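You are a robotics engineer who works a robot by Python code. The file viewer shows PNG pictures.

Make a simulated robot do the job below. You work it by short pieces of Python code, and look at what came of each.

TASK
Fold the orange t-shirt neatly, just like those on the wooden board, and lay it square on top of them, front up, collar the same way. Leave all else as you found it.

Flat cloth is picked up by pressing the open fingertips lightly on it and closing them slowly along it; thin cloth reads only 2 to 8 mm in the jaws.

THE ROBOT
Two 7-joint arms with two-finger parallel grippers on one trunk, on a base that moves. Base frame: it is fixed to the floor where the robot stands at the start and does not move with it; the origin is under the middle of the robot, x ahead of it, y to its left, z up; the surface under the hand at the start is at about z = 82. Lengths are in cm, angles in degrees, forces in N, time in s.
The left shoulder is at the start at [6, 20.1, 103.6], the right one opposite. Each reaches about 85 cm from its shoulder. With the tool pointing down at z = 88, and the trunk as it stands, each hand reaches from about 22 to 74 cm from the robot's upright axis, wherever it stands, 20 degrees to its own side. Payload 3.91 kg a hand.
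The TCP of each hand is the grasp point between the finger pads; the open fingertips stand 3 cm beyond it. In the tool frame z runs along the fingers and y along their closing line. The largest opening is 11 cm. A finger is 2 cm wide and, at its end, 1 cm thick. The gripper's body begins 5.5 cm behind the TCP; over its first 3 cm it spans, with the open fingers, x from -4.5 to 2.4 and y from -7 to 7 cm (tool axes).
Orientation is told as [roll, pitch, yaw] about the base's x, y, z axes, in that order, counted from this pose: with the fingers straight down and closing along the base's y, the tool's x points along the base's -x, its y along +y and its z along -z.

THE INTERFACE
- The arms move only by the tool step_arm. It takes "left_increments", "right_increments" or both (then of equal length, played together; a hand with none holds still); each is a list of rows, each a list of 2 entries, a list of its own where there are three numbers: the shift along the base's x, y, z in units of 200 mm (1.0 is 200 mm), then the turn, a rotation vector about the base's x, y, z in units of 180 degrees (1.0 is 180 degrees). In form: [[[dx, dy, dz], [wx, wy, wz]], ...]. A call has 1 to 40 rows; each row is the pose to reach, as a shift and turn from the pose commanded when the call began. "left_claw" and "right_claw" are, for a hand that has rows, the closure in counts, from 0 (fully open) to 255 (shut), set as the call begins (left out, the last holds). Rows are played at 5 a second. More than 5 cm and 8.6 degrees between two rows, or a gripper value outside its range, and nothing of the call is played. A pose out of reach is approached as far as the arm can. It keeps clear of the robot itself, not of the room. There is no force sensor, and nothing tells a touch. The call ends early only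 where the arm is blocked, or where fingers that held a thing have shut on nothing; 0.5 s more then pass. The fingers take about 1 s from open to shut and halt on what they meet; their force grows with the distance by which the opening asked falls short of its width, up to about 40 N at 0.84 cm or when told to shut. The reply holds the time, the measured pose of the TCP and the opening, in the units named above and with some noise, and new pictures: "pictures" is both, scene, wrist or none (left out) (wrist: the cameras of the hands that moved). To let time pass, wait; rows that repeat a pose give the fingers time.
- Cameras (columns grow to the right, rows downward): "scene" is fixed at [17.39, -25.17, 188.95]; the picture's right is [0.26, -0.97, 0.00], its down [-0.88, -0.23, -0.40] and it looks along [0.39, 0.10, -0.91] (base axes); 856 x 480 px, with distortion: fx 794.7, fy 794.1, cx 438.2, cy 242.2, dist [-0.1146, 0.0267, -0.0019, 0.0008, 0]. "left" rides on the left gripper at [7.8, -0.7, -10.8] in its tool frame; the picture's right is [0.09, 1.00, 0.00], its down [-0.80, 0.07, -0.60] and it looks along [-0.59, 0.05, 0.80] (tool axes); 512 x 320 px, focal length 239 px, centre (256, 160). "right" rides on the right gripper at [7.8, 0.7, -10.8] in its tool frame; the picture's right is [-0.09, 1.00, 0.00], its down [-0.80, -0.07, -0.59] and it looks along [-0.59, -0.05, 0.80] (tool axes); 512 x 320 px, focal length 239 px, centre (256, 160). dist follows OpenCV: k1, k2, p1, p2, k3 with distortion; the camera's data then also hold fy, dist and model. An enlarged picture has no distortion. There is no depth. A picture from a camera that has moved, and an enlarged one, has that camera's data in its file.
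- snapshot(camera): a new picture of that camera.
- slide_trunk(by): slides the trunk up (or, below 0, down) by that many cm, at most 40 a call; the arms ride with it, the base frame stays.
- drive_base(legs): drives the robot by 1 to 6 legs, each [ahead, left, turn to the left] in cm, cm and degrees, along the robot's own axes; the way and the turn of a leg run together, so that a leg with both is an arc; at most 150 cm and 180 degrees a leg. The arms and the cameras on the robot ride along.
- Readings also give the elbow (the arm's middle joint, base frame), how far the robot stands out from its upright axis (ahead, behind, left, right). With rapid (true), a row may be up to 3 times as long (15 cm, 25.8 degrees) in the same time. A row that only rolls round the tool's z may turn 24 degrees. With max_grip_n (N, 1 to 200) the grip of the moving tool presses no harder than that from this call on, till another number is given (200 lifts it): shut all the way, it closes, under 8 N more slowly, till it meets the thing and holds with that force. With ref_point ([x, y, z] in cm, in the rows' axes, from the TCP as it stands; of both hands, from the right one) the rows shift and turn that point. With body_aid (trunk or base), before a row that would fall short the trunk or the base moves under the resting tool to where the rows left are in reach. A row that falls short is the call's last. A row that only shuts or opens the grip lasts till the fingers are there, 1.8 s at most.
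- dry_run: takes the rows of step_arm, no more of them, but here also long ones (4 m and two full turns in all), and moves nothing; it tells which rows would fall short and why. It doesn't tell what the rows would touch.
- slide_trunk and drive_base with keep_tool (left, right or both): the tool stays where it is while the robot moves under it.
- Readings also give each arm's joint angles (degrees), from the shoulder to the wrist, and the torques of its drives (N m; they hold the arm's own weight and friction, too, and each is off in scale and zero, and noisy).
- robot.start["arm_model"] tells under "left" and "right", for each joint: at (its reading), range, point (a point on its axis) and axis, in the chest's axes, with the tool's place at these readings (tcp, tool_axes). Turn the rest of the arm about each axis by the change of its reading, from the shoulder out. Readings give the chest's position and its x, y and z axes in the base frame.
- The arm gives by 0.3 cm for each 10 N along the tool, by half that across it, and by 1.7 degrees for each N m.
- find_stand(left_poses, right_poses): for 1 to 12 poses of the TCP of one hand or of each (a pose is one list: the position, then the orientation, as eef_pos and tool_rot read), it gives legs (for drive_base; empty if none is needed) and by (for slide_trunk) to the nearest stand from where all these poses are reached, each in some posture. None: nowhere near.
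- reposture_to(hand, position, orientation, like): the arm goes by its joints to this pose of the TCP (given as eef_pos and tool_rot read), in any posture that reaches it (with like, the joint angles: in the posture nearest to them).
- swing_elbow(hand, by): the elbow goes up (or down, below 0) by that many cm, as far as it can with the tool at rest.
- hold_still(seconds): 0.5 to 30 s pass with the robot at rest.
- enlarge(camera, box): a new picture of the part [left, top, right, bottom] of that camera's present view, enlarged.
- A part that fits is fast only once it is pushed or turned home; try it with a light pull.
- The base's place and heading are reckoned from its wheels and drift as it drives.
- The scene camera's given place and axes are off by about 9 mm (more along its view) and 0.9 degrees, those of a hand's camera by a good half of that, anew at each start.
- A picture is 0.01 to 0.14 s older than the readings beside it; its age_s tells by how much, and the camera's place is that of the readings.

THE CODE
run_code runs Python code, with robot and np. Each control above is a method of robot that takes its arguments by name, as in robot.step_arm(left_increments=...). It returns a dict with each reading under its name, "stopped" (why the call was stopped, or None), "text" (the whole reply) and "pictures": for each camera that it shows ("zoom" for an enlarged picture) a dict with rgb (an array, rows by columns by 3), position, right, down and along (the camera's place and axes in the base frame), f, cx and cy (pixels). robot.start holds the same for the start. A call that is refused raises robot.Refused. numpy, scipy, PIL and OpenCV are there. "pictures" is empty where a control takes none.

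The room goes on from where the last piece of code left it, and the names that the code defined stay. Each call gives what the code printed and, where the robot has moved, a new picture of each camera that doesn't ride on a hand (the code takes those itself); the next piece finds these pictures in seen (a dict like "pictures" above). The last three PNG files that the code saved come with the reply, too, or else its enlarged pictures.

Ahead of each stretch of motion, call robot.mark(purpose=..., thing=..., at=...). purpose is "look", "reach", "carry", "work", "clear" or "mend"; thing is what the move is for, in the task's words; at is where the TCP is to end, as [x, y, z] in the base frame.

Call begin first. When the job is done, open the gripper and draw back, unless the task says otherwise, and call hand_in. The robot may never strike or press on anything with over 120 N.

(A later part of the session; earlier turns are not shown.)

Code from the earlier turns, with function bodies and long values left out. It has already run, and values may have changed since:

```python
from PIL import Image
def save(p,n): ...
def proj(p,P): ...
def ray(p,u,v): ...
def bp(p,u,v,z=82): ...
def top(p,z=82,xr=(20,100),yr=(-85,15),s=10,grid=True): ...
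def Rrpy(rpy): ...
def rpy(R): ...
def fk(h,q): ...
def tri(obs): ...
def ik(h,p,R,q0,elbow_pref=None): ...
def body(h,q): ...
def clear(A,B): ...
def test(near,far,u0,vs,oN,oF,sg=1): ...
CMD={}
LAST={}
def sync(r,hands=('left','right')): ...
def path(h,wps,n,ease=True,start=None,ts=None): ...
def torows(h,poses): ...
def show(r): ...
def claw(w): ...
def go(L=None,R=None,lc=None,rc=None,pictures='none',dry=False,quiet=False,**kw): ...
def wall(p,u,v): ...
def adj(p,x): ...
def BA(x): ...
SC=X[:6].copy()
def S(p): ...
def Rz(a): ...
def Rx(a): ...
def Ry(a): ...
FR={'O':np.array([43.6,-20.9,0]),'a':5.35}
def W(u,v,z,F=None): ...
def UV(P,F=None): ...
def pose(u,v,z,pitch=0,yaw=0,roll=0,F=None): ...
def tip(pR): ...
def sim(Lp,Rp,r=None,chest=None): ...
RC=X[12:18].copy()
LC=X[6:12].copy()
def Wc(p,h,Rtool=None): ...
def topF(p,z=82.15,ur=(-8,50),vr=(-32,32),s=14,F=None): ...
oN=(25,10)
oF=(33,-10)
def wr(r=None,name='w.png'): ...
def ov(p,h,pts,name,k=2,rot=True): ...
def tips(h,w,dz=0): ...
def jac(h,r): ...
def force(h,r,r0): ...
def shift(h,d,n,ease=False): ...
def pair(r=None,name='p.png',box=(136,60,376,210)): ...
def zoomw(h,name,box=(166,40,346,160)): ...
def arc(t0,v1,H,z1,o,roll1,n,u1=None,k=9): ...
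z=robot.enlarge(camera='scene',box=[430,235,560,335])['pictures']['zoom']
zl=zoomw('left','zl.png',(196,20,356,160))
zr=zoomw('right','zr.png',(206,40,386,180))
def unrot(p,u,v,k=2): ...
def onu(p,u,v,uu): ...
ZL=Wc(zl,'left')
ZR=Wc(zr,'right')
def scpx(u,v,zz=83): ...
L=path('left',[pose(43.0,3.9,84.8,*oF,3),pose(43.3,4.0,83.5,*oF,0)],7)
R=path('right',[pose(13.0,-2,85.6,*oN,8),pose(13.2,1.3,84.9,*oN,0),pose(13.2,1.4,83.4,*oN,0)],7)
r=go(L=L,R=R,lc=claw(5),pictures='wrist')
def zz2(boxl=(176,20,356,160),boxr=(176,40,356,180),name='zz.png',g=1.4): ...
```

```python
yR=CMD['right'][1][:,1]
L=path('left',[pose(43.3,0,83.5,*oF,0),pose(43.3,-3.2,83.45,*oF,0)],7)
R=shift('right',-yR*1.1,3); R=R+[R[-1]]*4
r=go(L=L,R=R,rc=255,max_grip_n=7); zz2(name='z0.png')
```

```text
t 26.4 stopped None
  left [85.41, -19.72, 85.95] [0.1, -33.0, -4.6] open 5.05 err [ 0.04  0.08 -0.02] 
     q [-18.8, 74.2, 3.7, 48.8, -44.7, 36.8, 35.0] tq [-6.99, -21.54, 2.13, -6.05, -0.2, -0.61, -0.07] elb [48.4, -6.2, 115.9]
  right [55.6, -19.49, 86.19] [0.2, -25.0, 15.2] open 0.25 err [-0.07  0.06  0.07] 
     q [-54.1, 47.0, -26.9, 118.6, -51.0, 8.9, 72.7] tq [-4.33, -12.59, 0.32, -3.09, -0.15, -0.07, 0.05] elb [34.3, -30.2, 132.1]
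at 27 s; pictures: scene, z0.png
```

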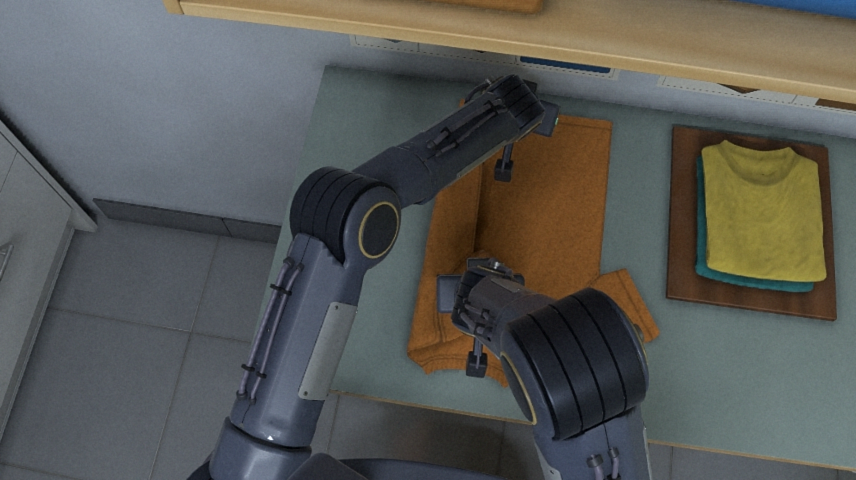

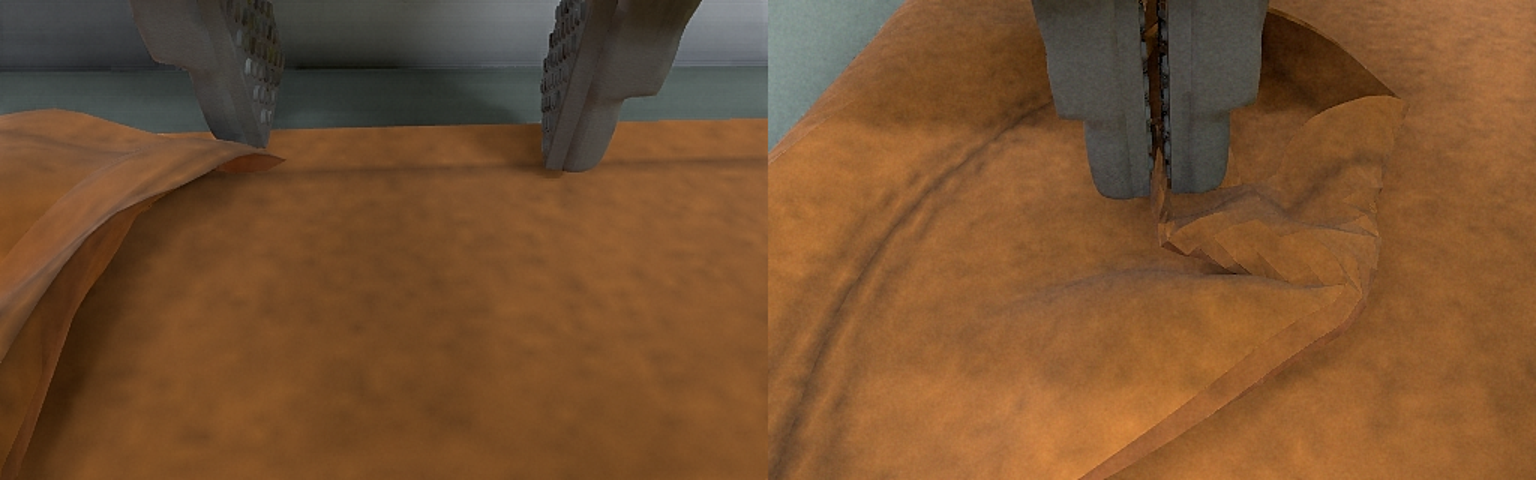

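```python
L=path('left',[pose(42.5,-3.0,86,*oF,0),pose(40,0,90,*oF,0)],9)
R=path('right',[pose(12.8,-2.3,85.2,*oN,8),pose(11.9,-5.6,83.7,*oN,18)],9)
robot.mark(purpose='mend',thing='left sleeve of the orange t-shirt: draw it out flat',at=R[-1][0].tolist())
r=go(L=L,R=R,rc=255,max_grip_n=15,pictures='wrist'); pair(r); zz2(boxl=(176,0,416,150),boxr=(176,20,396,180),name='z0.png')
```

```text
t 29.0 stopped None
  left [81.82, -16.83, 92.59] [0.1, -33.1, -4.6] open 5.05 err [0.03 0.09 0.07] 
     q [-18.1, 60.3, 5.1, 63.4, -46.7, 37.1, 37.2] tq [-6.31, -18.65, 2.62, -6.71, -0.23, -0.52, -0.05] elb [45.2, -2.6, 122.5]
  right [54.69, -26.37, 86.32] [20.0, -26.9, 6.5] open 0.22 err [-0.12  0.04  0.1 ] 
     q [-41.2, 39.3, -34.6, 131.2, -56.5, -19.3, 65.9] tq [-4.36, -10.26, 0.34, -2.57, 0.07, -0.64, -0.05] elb [36.6, -36.7, 133.0]
at 29 s; pictures: scene, p.png, z0.png
```

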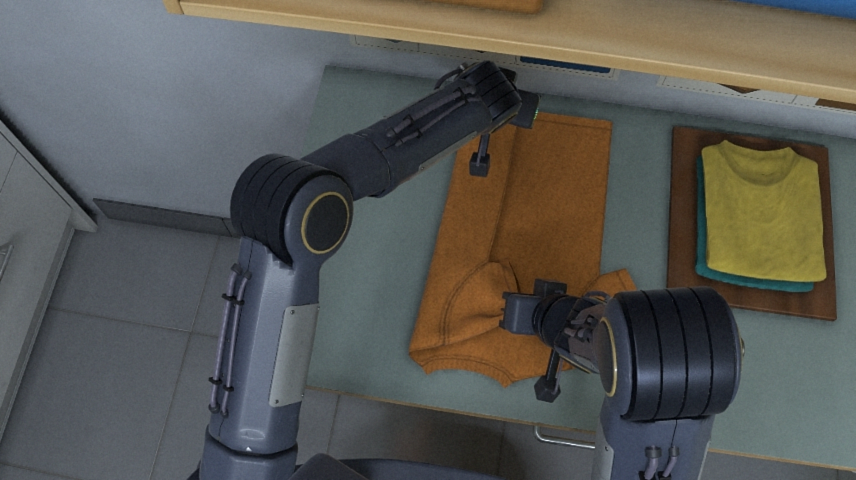

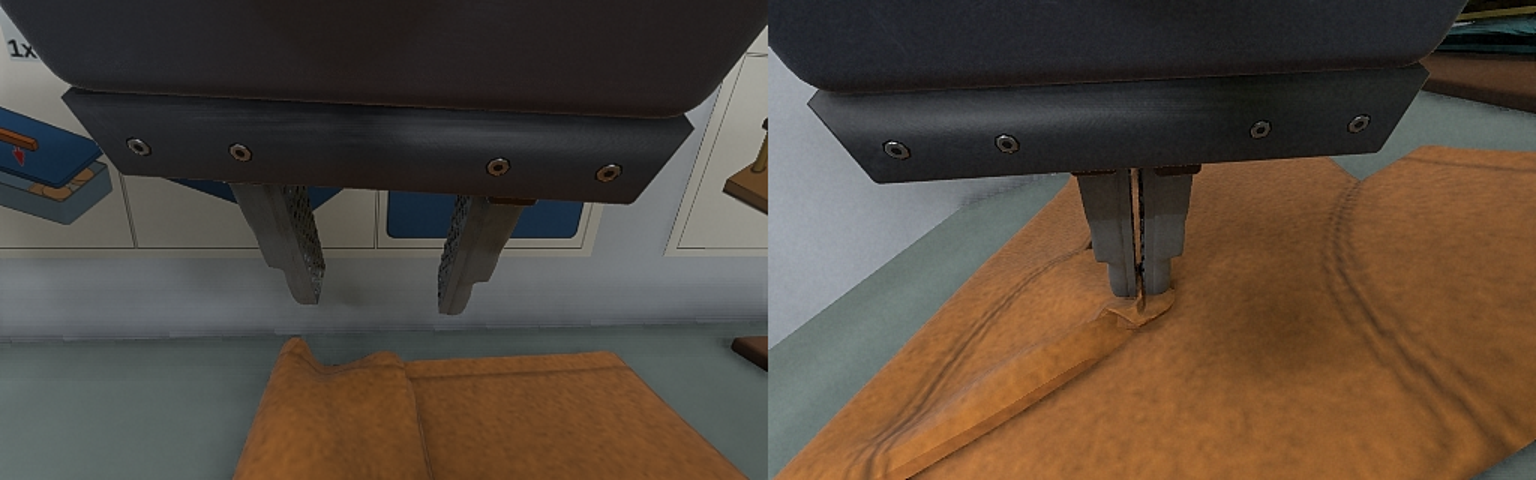

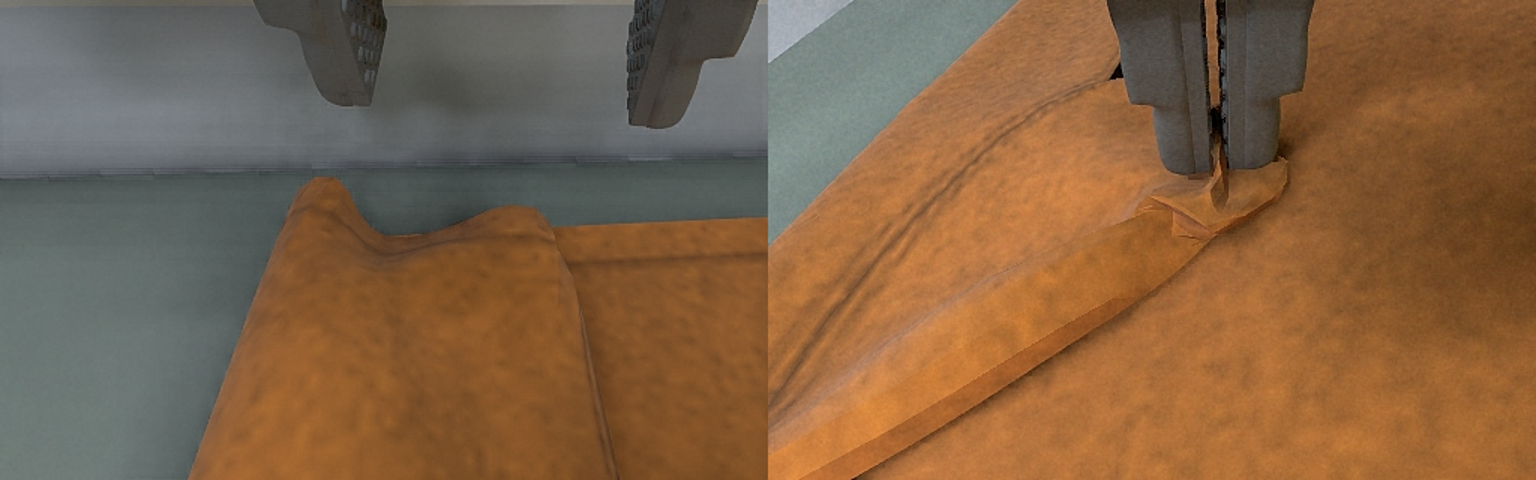

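```python
def look(box=(370,70,700,410),name='t.png',z=82.6,**kw):
    p=robot.enlarge(camera='scene',box=list(box))['pictures']['zoom']; LAST['zs']=p
    kw.setdefault('vr',(-28,16)); kw.setdefault('ur',(-5,49)); kw.setdefault('s',16)
    topF(S(p),z=z,**kw).save(name); return p
look()
topF(Wc(LAST['left'],'left'),z=82.6,ur=(30,50),vr=(-20,14),s=24).save('tl.png')
```

```text
at 29 s; pictures: t.png, tl.png
```

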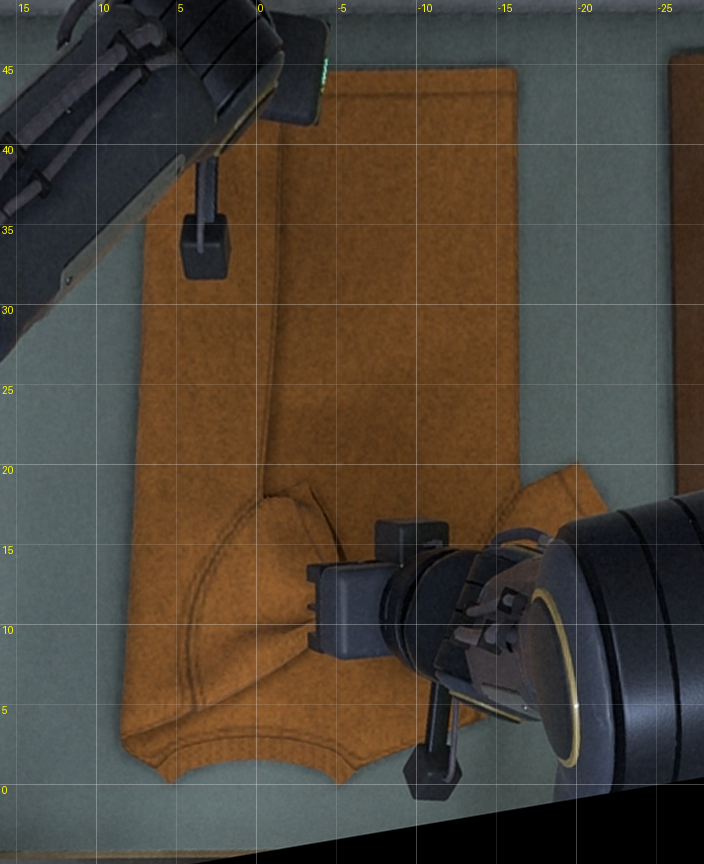

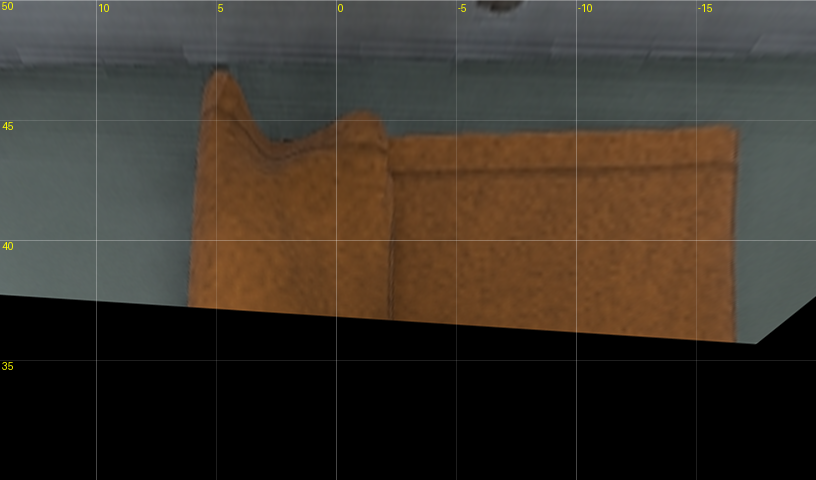

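```python
L=path('left',[pose(40.6,1.6,85,33,-5,0),pose(40.8,1.7,83.1,33,-5,0)],8)
R=path('right',[pose(11.6,-7.3,83.9,*oN,14),pose(11.6,-8.6,85.5,*oN,8),pose(14,-13,91,26,10,0)],8)
robot.mark(purpose='mend',thing='left fold of the orange t-shirt: straighten it',at=L[-1][0].tolist())
r=go(L=L,R=R,lc=claw(3.5),rc=claw(3),pictures='wrist'); pair(r); look()
```

```text
t 31.1 stopped None
  left [82.46, -15.28, 85.65] [0.0, -32.8, 0.2] open 3.53 err [0.04 0.01 0.03] 
     q [-18.0, 66.9, -0.9, 62.8, -48.3, 30.9, 45.0] tq [-6.69, -19.66, 1.77, -5.72, -0.17, -0.48, -0.05] elb [47.0, -4.1, 119.4]
  right [57.36, -32.75, 93.83] [0.1, -25.9, 15.4] open 3.04 err [-0.11  0.02  0.13] 
     q [-23.0, 19.1, -9.4, 125.5, -52.2, 21.4, 47.1] tq [-3.44, -9.2, 1.95, -4.16, -0.11, -0.21, -0.03] elb [31.7, -48.4, 135.1]
at 31 s; pictures: scene, p.png, t.png
```

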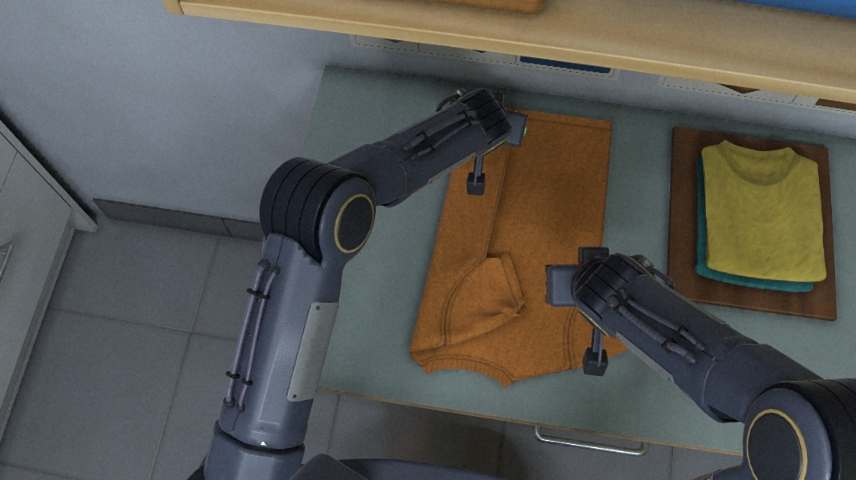

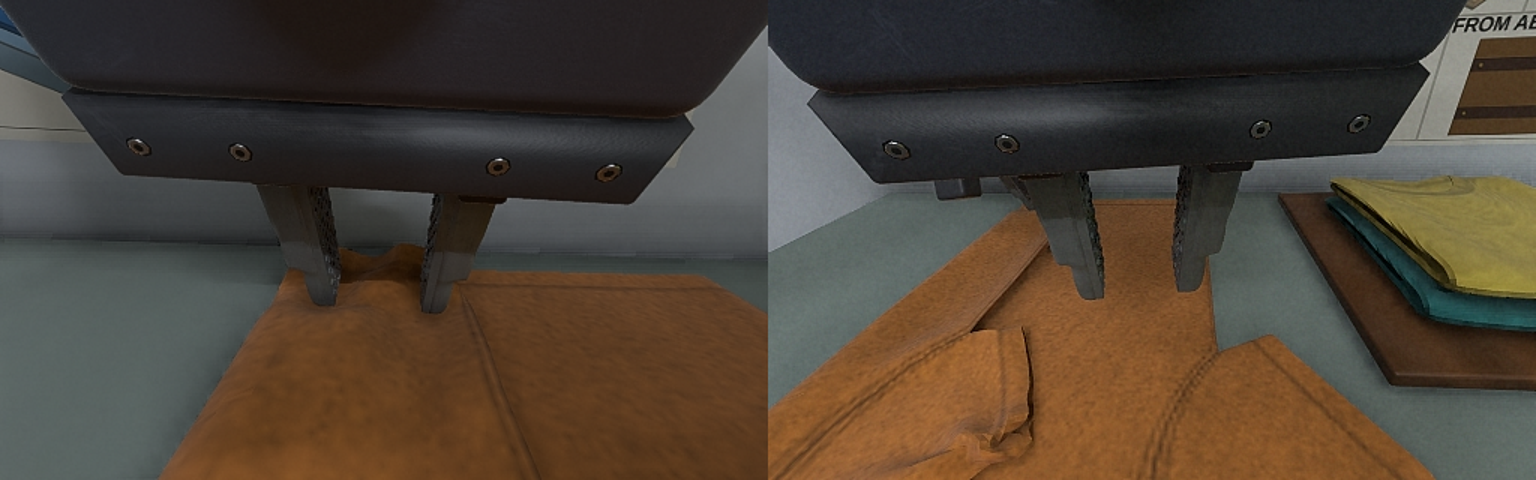

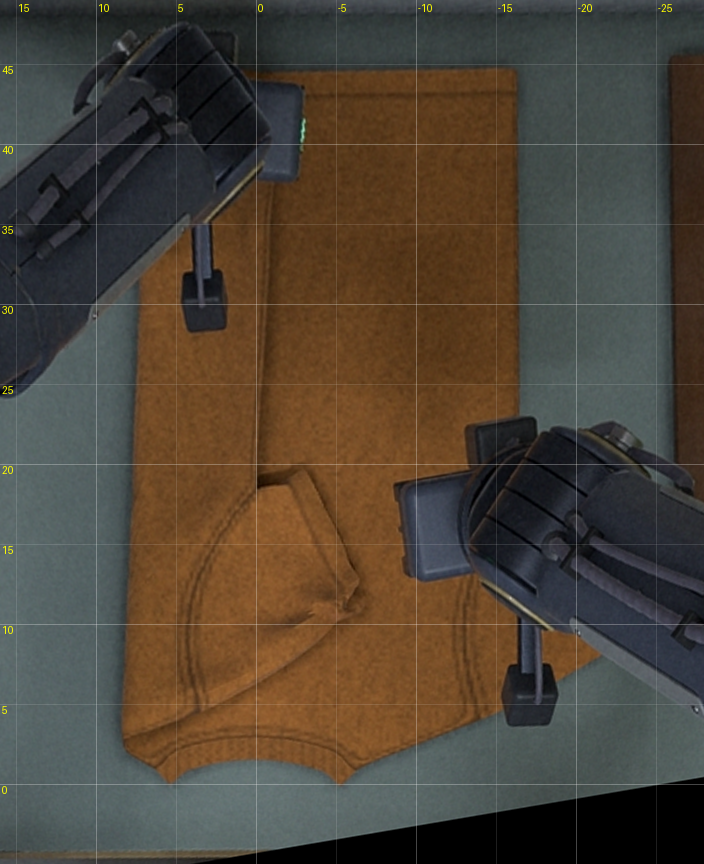

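```python
L=path('left',[pose(40.8,2.0,82.95,33,-5,0),pose(40.8,4.0,82.95,33,-5,0)],6)
r=go(L=L,pictures='wrist'); pair(r); look()
```

```text
t 33.3 stopped None
  left [82.21, -12.98, 85.53] [0.0, -32.9, 0.3] open 3.47 err [0.01 0.02 0.06] 
     q [-16.1, 65.1, -1.3, 65.4, -48.5, 28.8, 43.9] tq [-6.43, -18.57, 2.35, -6.05, -0.05, -0.34, -0.12] elb [46.8, -2.7, 119.9]
  right [57.35, -32.75, 93.81] [0.1, -25.9, 15.3] open 3.04 err [-0.12  0.02  0.11] 
     q [-23.1, 19.1, -9.4, 125.5, -52.2, 21.3, 47.2] tq [-3.61, -9.19, 1.91, -4.51, -0.13, -0.32, -0.02] elb [31.7, -48.4, 135.1]
at 33 s; pictures: scene, p.png, t.png
```

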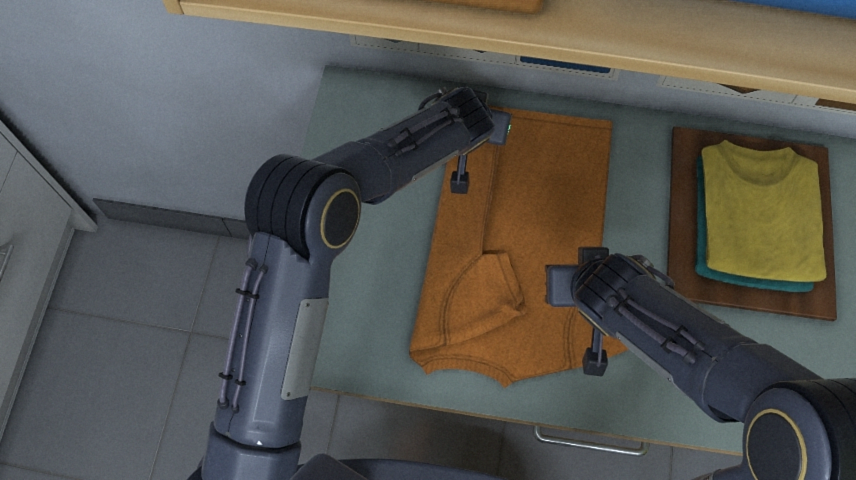

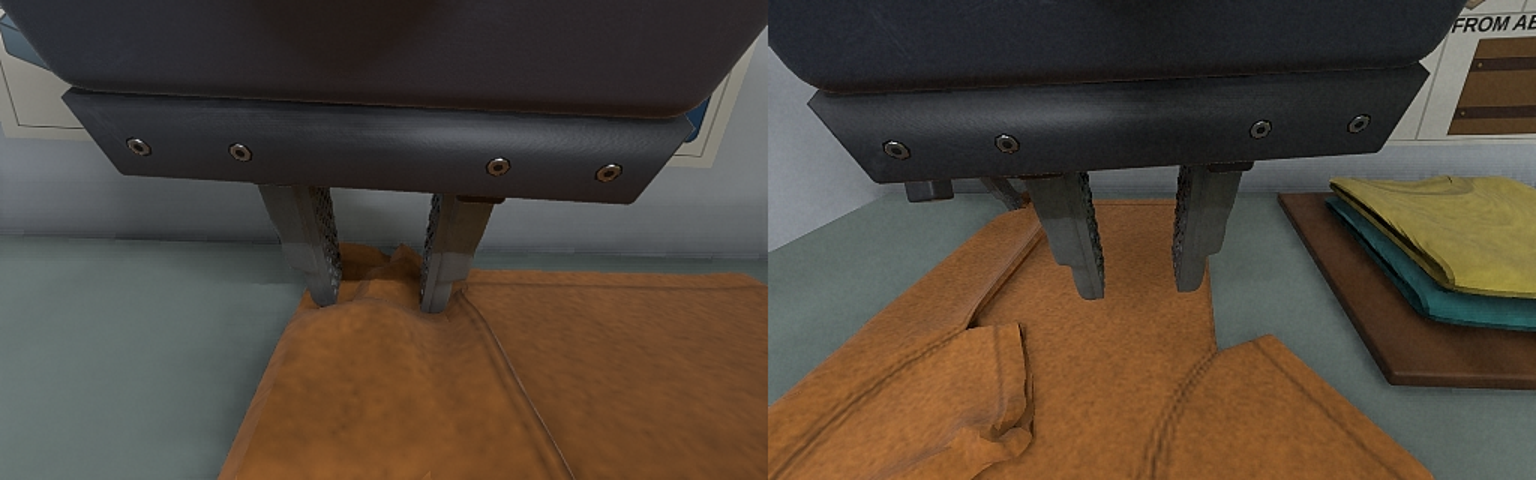

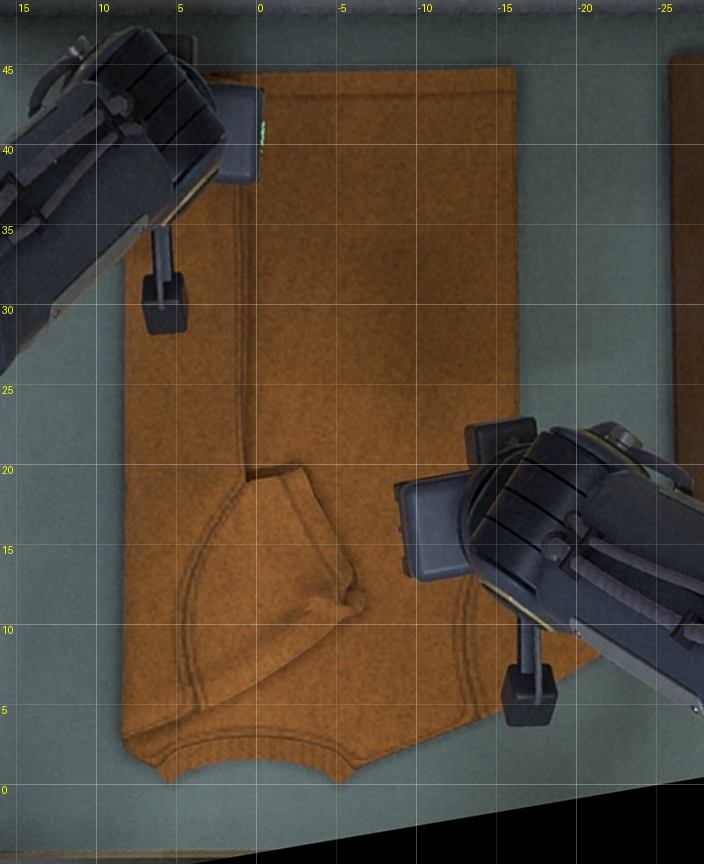

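```python
print(UV([57.2,-45.65,82]),UV([90.12,-33.06,82]))
oN2=(25,-10); oF2=(33,8)
L=path('left',[pose(38,4,88,32,-5),pose(20,1,92,28,-8),pose(12.5,-15,90,*oN2),pose(12.0,-23.7,84.6,*oN2)],22)
R=path('right',[pose(28,-16.5,92,30,10),pose(40,-15,88,*oF2),pose(43.0,-14.5,84.6,*oF2)],17); R=R+[R[-1]]*5
go(L=L,R=R,dry=True); print(sim(L[::2]+L[-1:],R[::2]+R[-1:]))
```

```text
[ 11.23307719 -26.03023884  82.        ] [ 45.18355326 -16.5645284   82.        ]
DRY every row is in reach
([14.6, 13.7, 11.5, 5.8, 5.9, 10.4, 9.5, 7.5, 2.5, 1.1, 0.7, 0.4], {'left': [-56.0, 67.0, 1.0, 78.0, -46.0, 43.0, 79.0], 'right': [-1.0, 60.0, 4.0, 65.0, -39.0, 28.0, 19.0]})
at 33 s; pictures: scene
```

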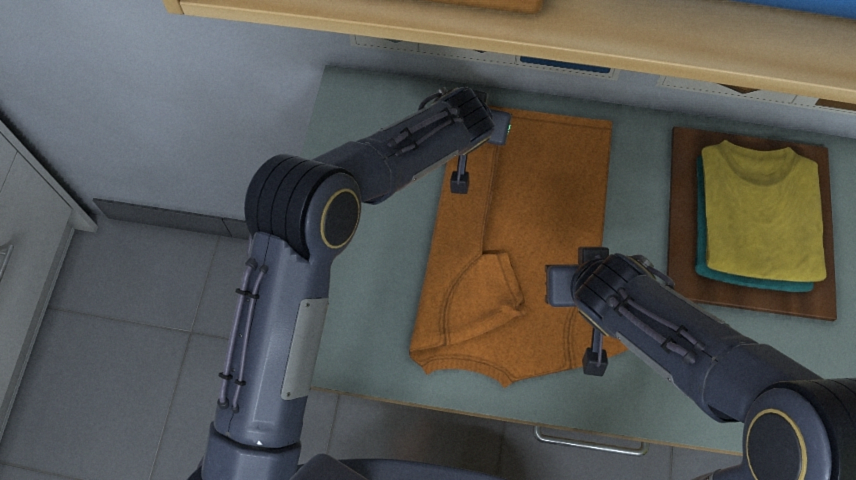

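```python
oN2=(30,-12); oF2=(33,12)
L=path('left',[pose(38,4,88,32,-5),pose(20,1,92,30,-8),pose(12.5,-15,90,*oN2),pose(12.1,-24.0,84.6,*oN2)],22)
R=path('right',[pose(28,-16.5,92,30,12),pose(40,-15,88,*oF2),pose(43.1,-14.7,84.6,*oF2)],17); R=R+[R[-1]]*5
go(L=L,R=R,dry=True); print(sim(L[::2]+L[-1:],R[::2]+R[-1:]))
robot.mark(purpose='reach',thing='orange t-shirt, right sleeve and hem corner',at=L[-1][0].tolist())
r=go(L=L,R=R,lc=claw(3),rc=claw(3),pictures='wrist')
for h in('left','right'):
    p=r['pictures'][h]; LAST[h]=p
    ov(p,h,[(P,'cyan') for P in tips(h,3)]+[(np.r_[P[:2],82.2],'red') for P in tips(h,3)],h+'.png')
```

```text
DRY every row is in reach
([14.6, 13.8, 11.6, 5.9, 6.2, 11.1, 10.7, 8.5, 3.4, 1.6, 0.8, 0.5], {'left': [-60.0, 67.0, -2.0, 81.0, -52.0, 38.0, 85.0], 'right': [1.0, 60.0, 7.0, 64.0, -38.0, 29.0, 12.0]})
t 38.2 stopped None
  left [56.33, -43.41, 87.2] [0.1, -30.0, -6.7] open 3.16 err [-0.05 -0.04  0.  ] 
     q [-60.4, 66.5, -3.4, 82.0, -50.8, 37.9, 84.6] tq [-3.69, -18.39, 0.65, -5.37, -0.37, -0.14, -0.05] elb [34.3, -21.6, 125.5]
  right [86.18, -31.86, 87.13] [0.3, -33.0, 17.2] open 3.04 err [-0.13  0.03  0.01] 
     q [0.4, 59.0, 5.7, 64.9, -35.7, 27.7, 11.0] tq [-6.96, -22.35, 2.71, -5.58, -0.11, -0.7, -0.02] elb [50.3, -45.9, 119.9]
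at 38 s; pictures: scene, left.png, right.png
```

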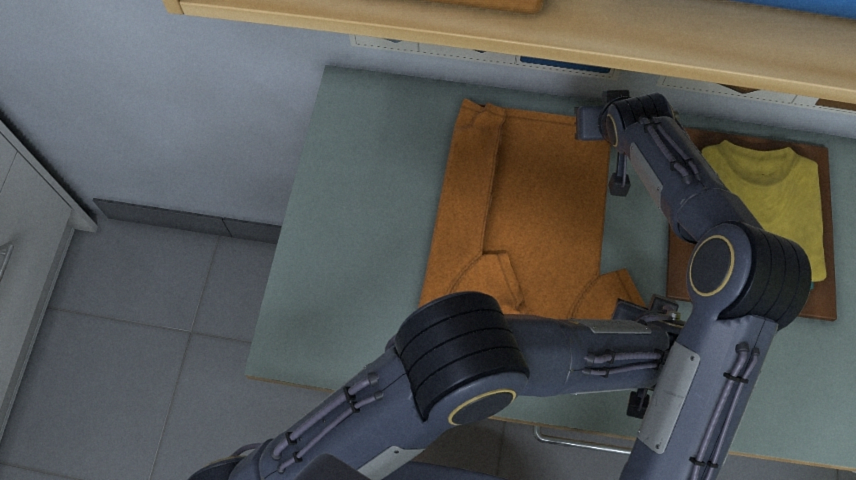

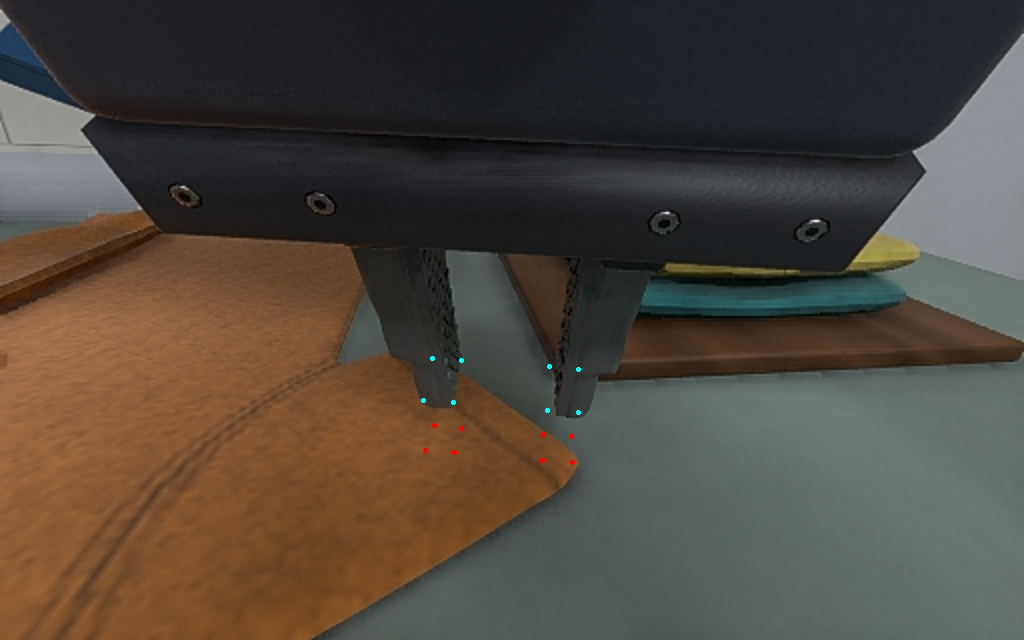

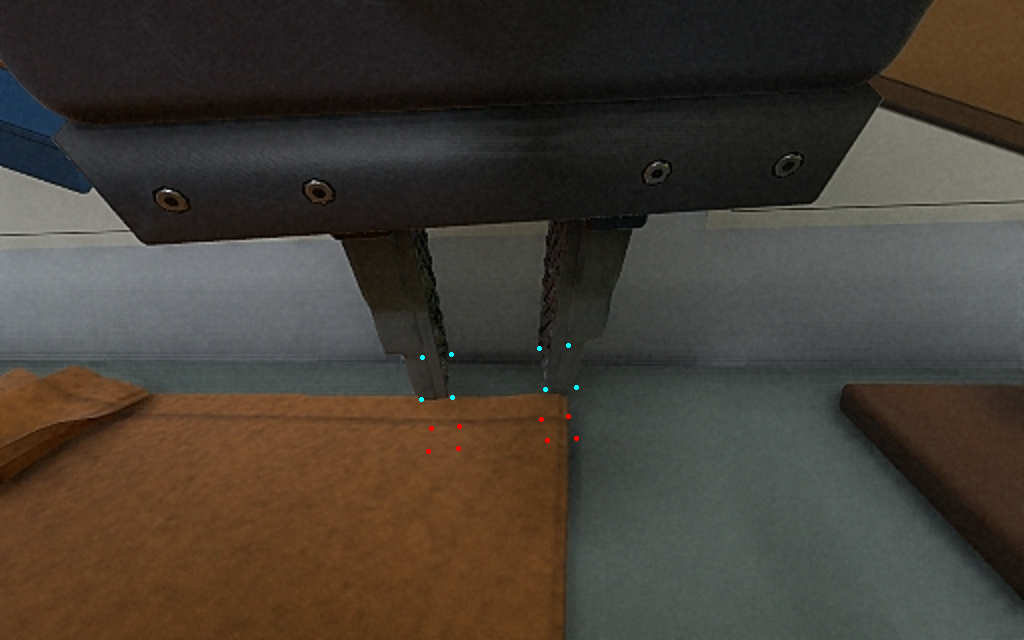

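```python
gL=(12.05,-24.45); gR=(43.4,-15.0)
r=go(L=path('left',[pose(*gL,82.42,*oN2)],4),R=path('right',[pose(*gR,82.45,*oF2)],4))
yL=CMD['left'][1][:,1]; yR=CMD['right'][1][:,1]
r=go(L=shift('left',yL*1.3,5),R=shift('right',yR*1.3,5),lc=255,rc=255,max_grip_n=7)
zz2(boxl=(176,30,356,160),boxr=(176,30,356,160),name='z0.png')
```

```text
t 39.6 stopped None
  left [56.35, -43.83, 85.27] [0.1, -30.2, -6.7] open 2.98 err [-0.03 -0.    0.25] 
     q [-60.4, 69.3, -3.5, 81.0, -52.8, 36.8, 87.2] tq [-3.24, -14.7, 1.4, -4.25, 0.12, -0.35, -0.09] elb [34.8, -22.5, 124.2]
  right [86.52, -32.08, 85.27] [0.4, -33.1, 17.3] open 3.04 err [-0.12  0.08  0.3 ] 
     q [1.4, 61.3, 5.6, 63.7, -35.7, 26.2, 10.3] tq [-5.69, -20.16, 2.1, -4.89, -0.16, -0.27, -0.09] elb [51.0, -45.9, 118.5]
t 41.9 stopped None
  left [56.51, -42.6, 85.29] [-0.3, -30.2, -6.7] open 0.25 err [-0.02 -0.06  0.27] 
     q [-59.9, 67.9, -4.4, 83.7, -53.5, 34.7, 87.6] tq [-2.82, -14.85, 0.64, -3.04, 0.09, 0.15, -0.07] elb [34.8, -21.9, 124.8]
  right [86.21, -30.8, 85.28] [0.1, -33.2, 17.4] open 0.31 err [-0.04  0.11  0.31] 
     q [-0.7, 61.4, 4.1, 64.3, -36.0, 25.6, 12.6] tq [-5.0, -18.76, 1.52, -3.15, -0.21, 0.3, 0.05] elb [51.0, -44.9, 118.9]
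at 42 s; pictures: scene, z0.png
```

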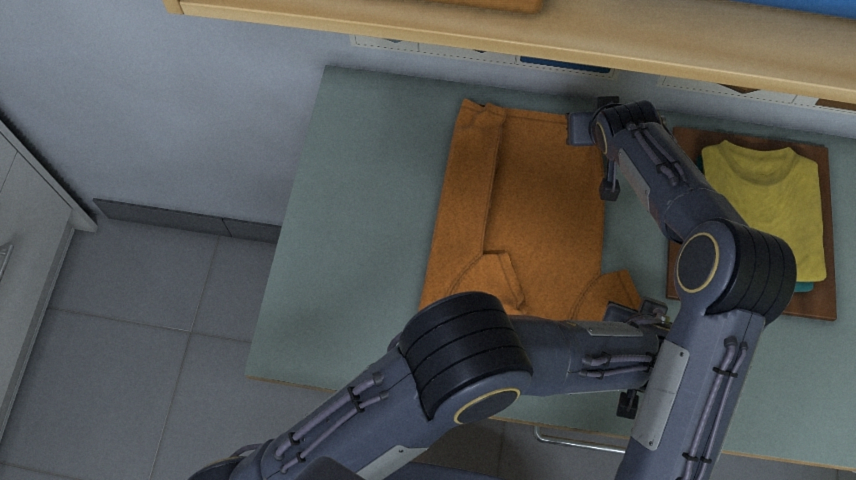

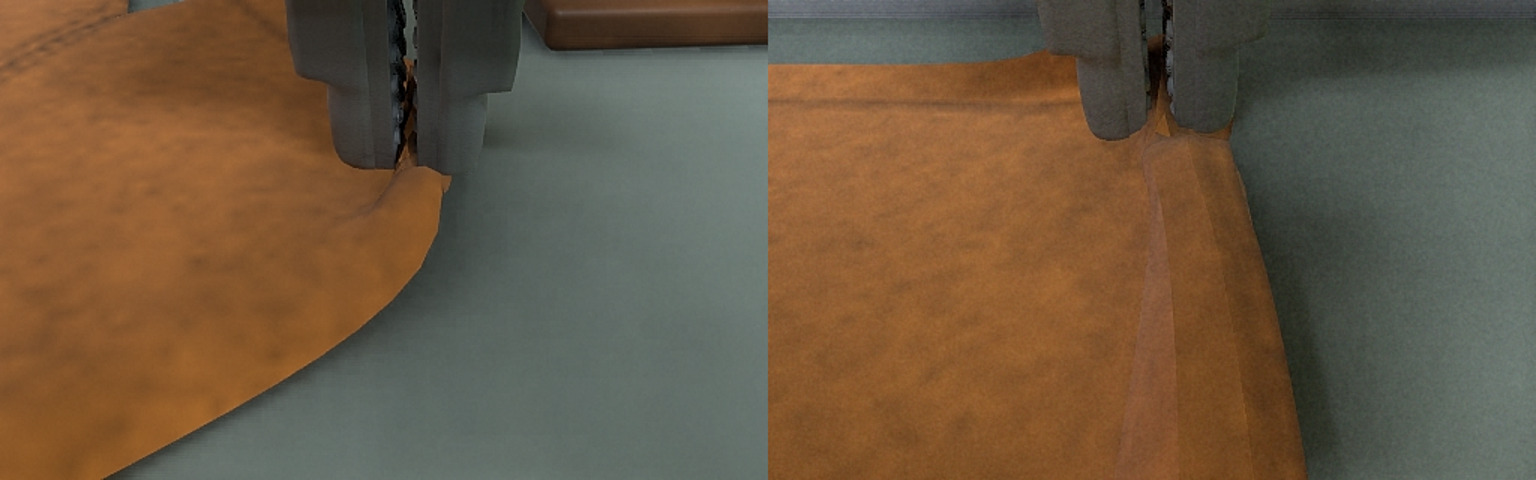

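```python
dv=Rz(FR['a'])@np.array([0,-0.5,0]); FR['O']=FR['O']+dv; SC[:3]+=dv
tl=UV(tip(CMD['left'])); tr=UV(tip(CMD['right'])); print(tl,tr)
wl,ts=arc(tl,3.6,10.0,84.2,oN2,-30,16,u1=11.9); wr_,_=arc(tr,-4.7,3.2,83.7,oF2,-20,16)
L=path('left',wl,20,ts=ts); R=path('right',wr_,20,ts=ts)
d=go(L=L,R=R,dry=True)
assert 'every row' in d['text']
robot.mark(purpose='work',thing='orange t-shirt: fold the right side in',at=L[-1][0].tolist())
r=go(L=L,R=R,lc=255,rc=255,max_grip_n=25,pictures='wrist'); pair(r); look()
```

```text
[ 12.3202852  -22.67840812  82.42      ] [ 43.1297148  -13.22840812  82.45      ]
DRY every row is in reach
t 46.5 stopped None
  left [53.52, -15.04, 86.31] [-35.2, -31.6, 11.8] open 0.22 err [-0.02  0.12  0.02] 
     q [-50.8, 52.6, -48.1, 134.1, -49.3, -49.2, 69.7] tq [-3.77, -10.61, -0.76, -1.6, 0.34, -0.77, -0.09] elb [35.2, -13.3, 130.0]
  right [85.29, -21.46, 86.25] [-21.8, -27.0, 28.3] open 0.31 err [-0.08  0.09  0.07] 
     q [-21.9, 71.0, -9.9, 54.1, -46.4, 40.8, 29.1] tq [-6.87, -22.99, 1.04, -6.35, -0.33, -0.38, -0.04] elb [49.8, -32.3, 118.0]
at 47 s; pictures: scene, p.png, t.png
```

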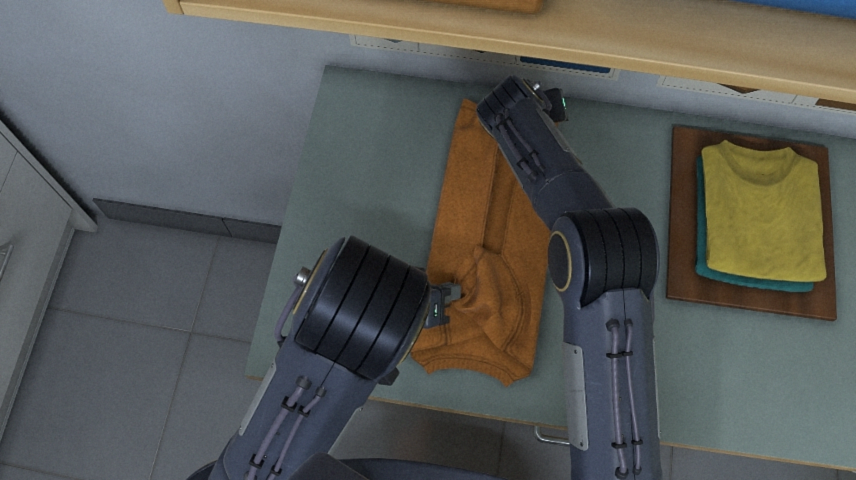

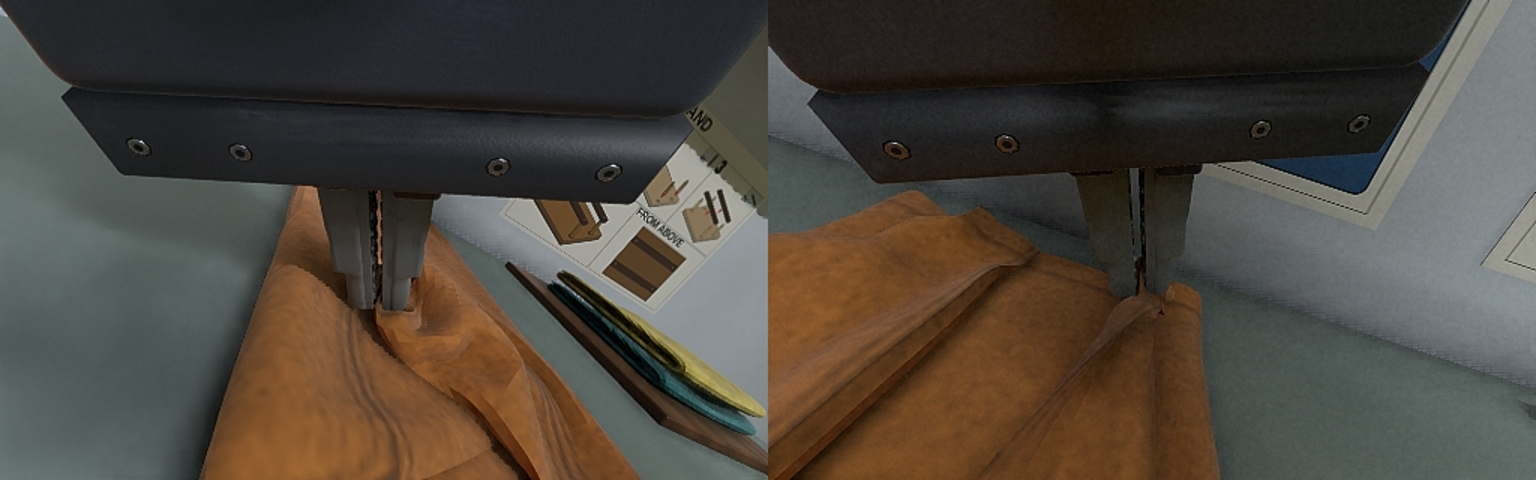

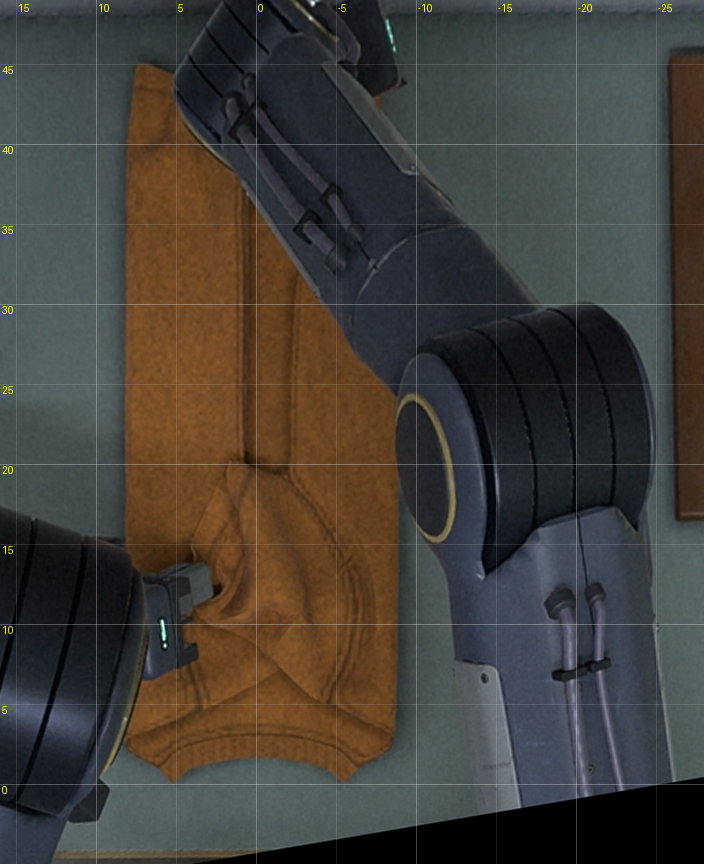

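```python
RR=Wc(LAST['right'],'right')
for uv in [(1200,290),(1207,400),(1218,475)]:
    u,v=511-(uv[0]-768)/1.5,319-uv[1]/1.5; print(np.round(UV(bp(RR,u,v,82.5)),1))
r=go(L=path('left',[pose(11.7,4.8,84.4,*oN2,-22)],3),R=path('right',[pose(43.1,-4.4,83.8,*oF2,-14)],3),quiet=True)
L=path('left',[pose(11.8,4.6,84.5,*oN2,-3)],5); R=path('right',[pose(43.2,-4.4,83.9,*oF2,0)],5)
robot.mark(purpose='work',thing='orange t-shirt: lay the right sleeve and hem corner flat',at=L[-1][0].tolist())
r=go(L=L,R=R,lc=claw(4.6),rc=claw(4.6),pictures='wrist'); pair(r); zz2(boxl=(176,30,356,170),boxr=(176,30,356,170),name='z0.png')
```

```text
[46.3 -7.8 82.5]
[38.8 -8.1 82.5]
[36.3 -8.4 82.5]
t 49.5 stopped None
  left [53.38, -15.34, 87.1] [-3.6, -30.7, -5.1] open 4.65 err [-0.07 -0.05  0.02] 
     q [-68.4, 50.7, -49.1, 129.4, -53.5, -13.5, 76.5] tq [-2.72, -9.56, -1.23, -3.38, 0.24, -0.29, -0.07] elb [28.2, -16.9, 132.0]
  right [85.42, -22.05, 86.49] [-0.1, -32.9, 17.4] open 4.62 err [-0.08  0.07  0.07] 
     q [-11.0, 65.3, 1.5, 60.1, -38.5, 29.6, 23.1] tq [-6.88, -23.14, 2.37, -6.28, -0.12, -0.51, -0.06] elb [50.9, -39.0, 118.9]
at 50 s; pictures: scene, p.png, z0.png
```

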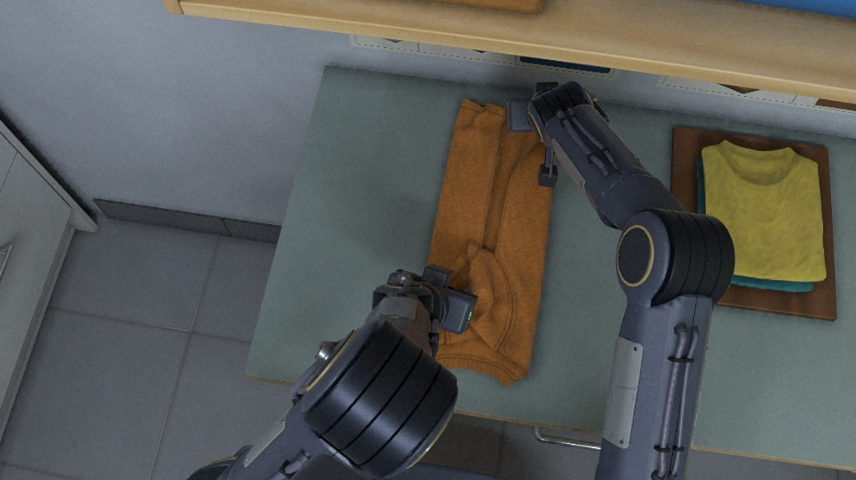

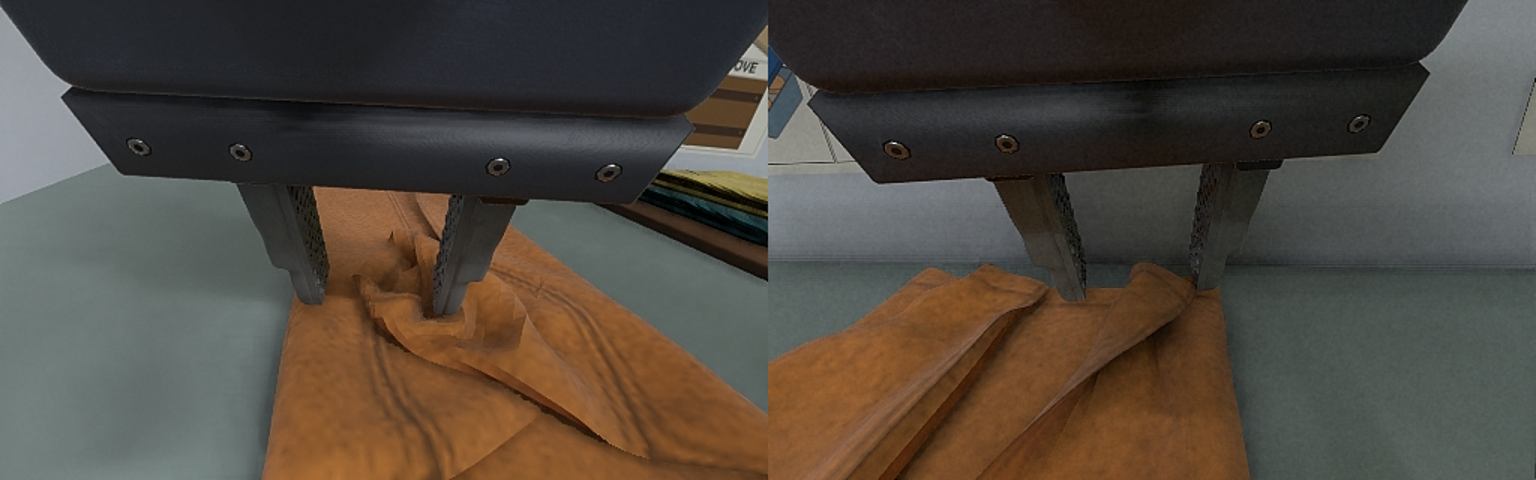

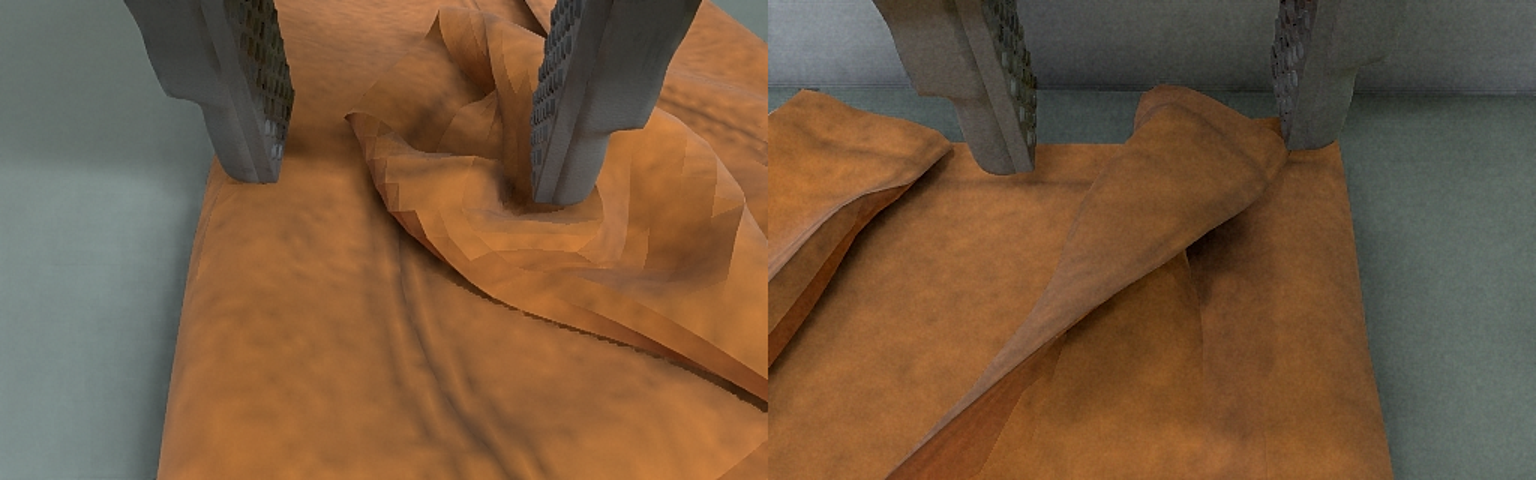

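```python
L=path('left',[pose(11.5,7.0,84.4,*oN2,0)],6); R=path('right',[pose(43.2,-1.9,83.85,*oF2,0)],6)
r=go(L=L,R=R,rc=claw(1.8),pictures='wrist'); zz2(boxl=(176,30,356,170),boxr=(176,30,356,170),name='z0.png')
```

```text
t 51.2 stopped None
  left [52.93, -13.07, 87.02] [-0.1, -30.1, -6.6] open 4.65 err [-0.01 -0.01  0.02] 
     q [-68.9, 51.1, -52.1, 131.0, -55.0, -13.6, 75.3] tq [-2.91, -9.37, -1.36, -3.24, 0.15, -0.08, -0.03] elb [28.1, -17.2, 132.0]
  right [85.19, -19.54, 86.48] [0.0, -33.0, 17.3] open 1.8 err [-0.07  0.09  0.11] 
     q [-13.6, 67.1, 0.8, 58.0, -38.4, 30.5, 25.4] tq [-6.73, -22.43, 2.09, -5.84, -0.16, -0.77, -0.07] elb [50.8, -37.3, 118.5]
at 51 s; pictures: scene, z0.png
```

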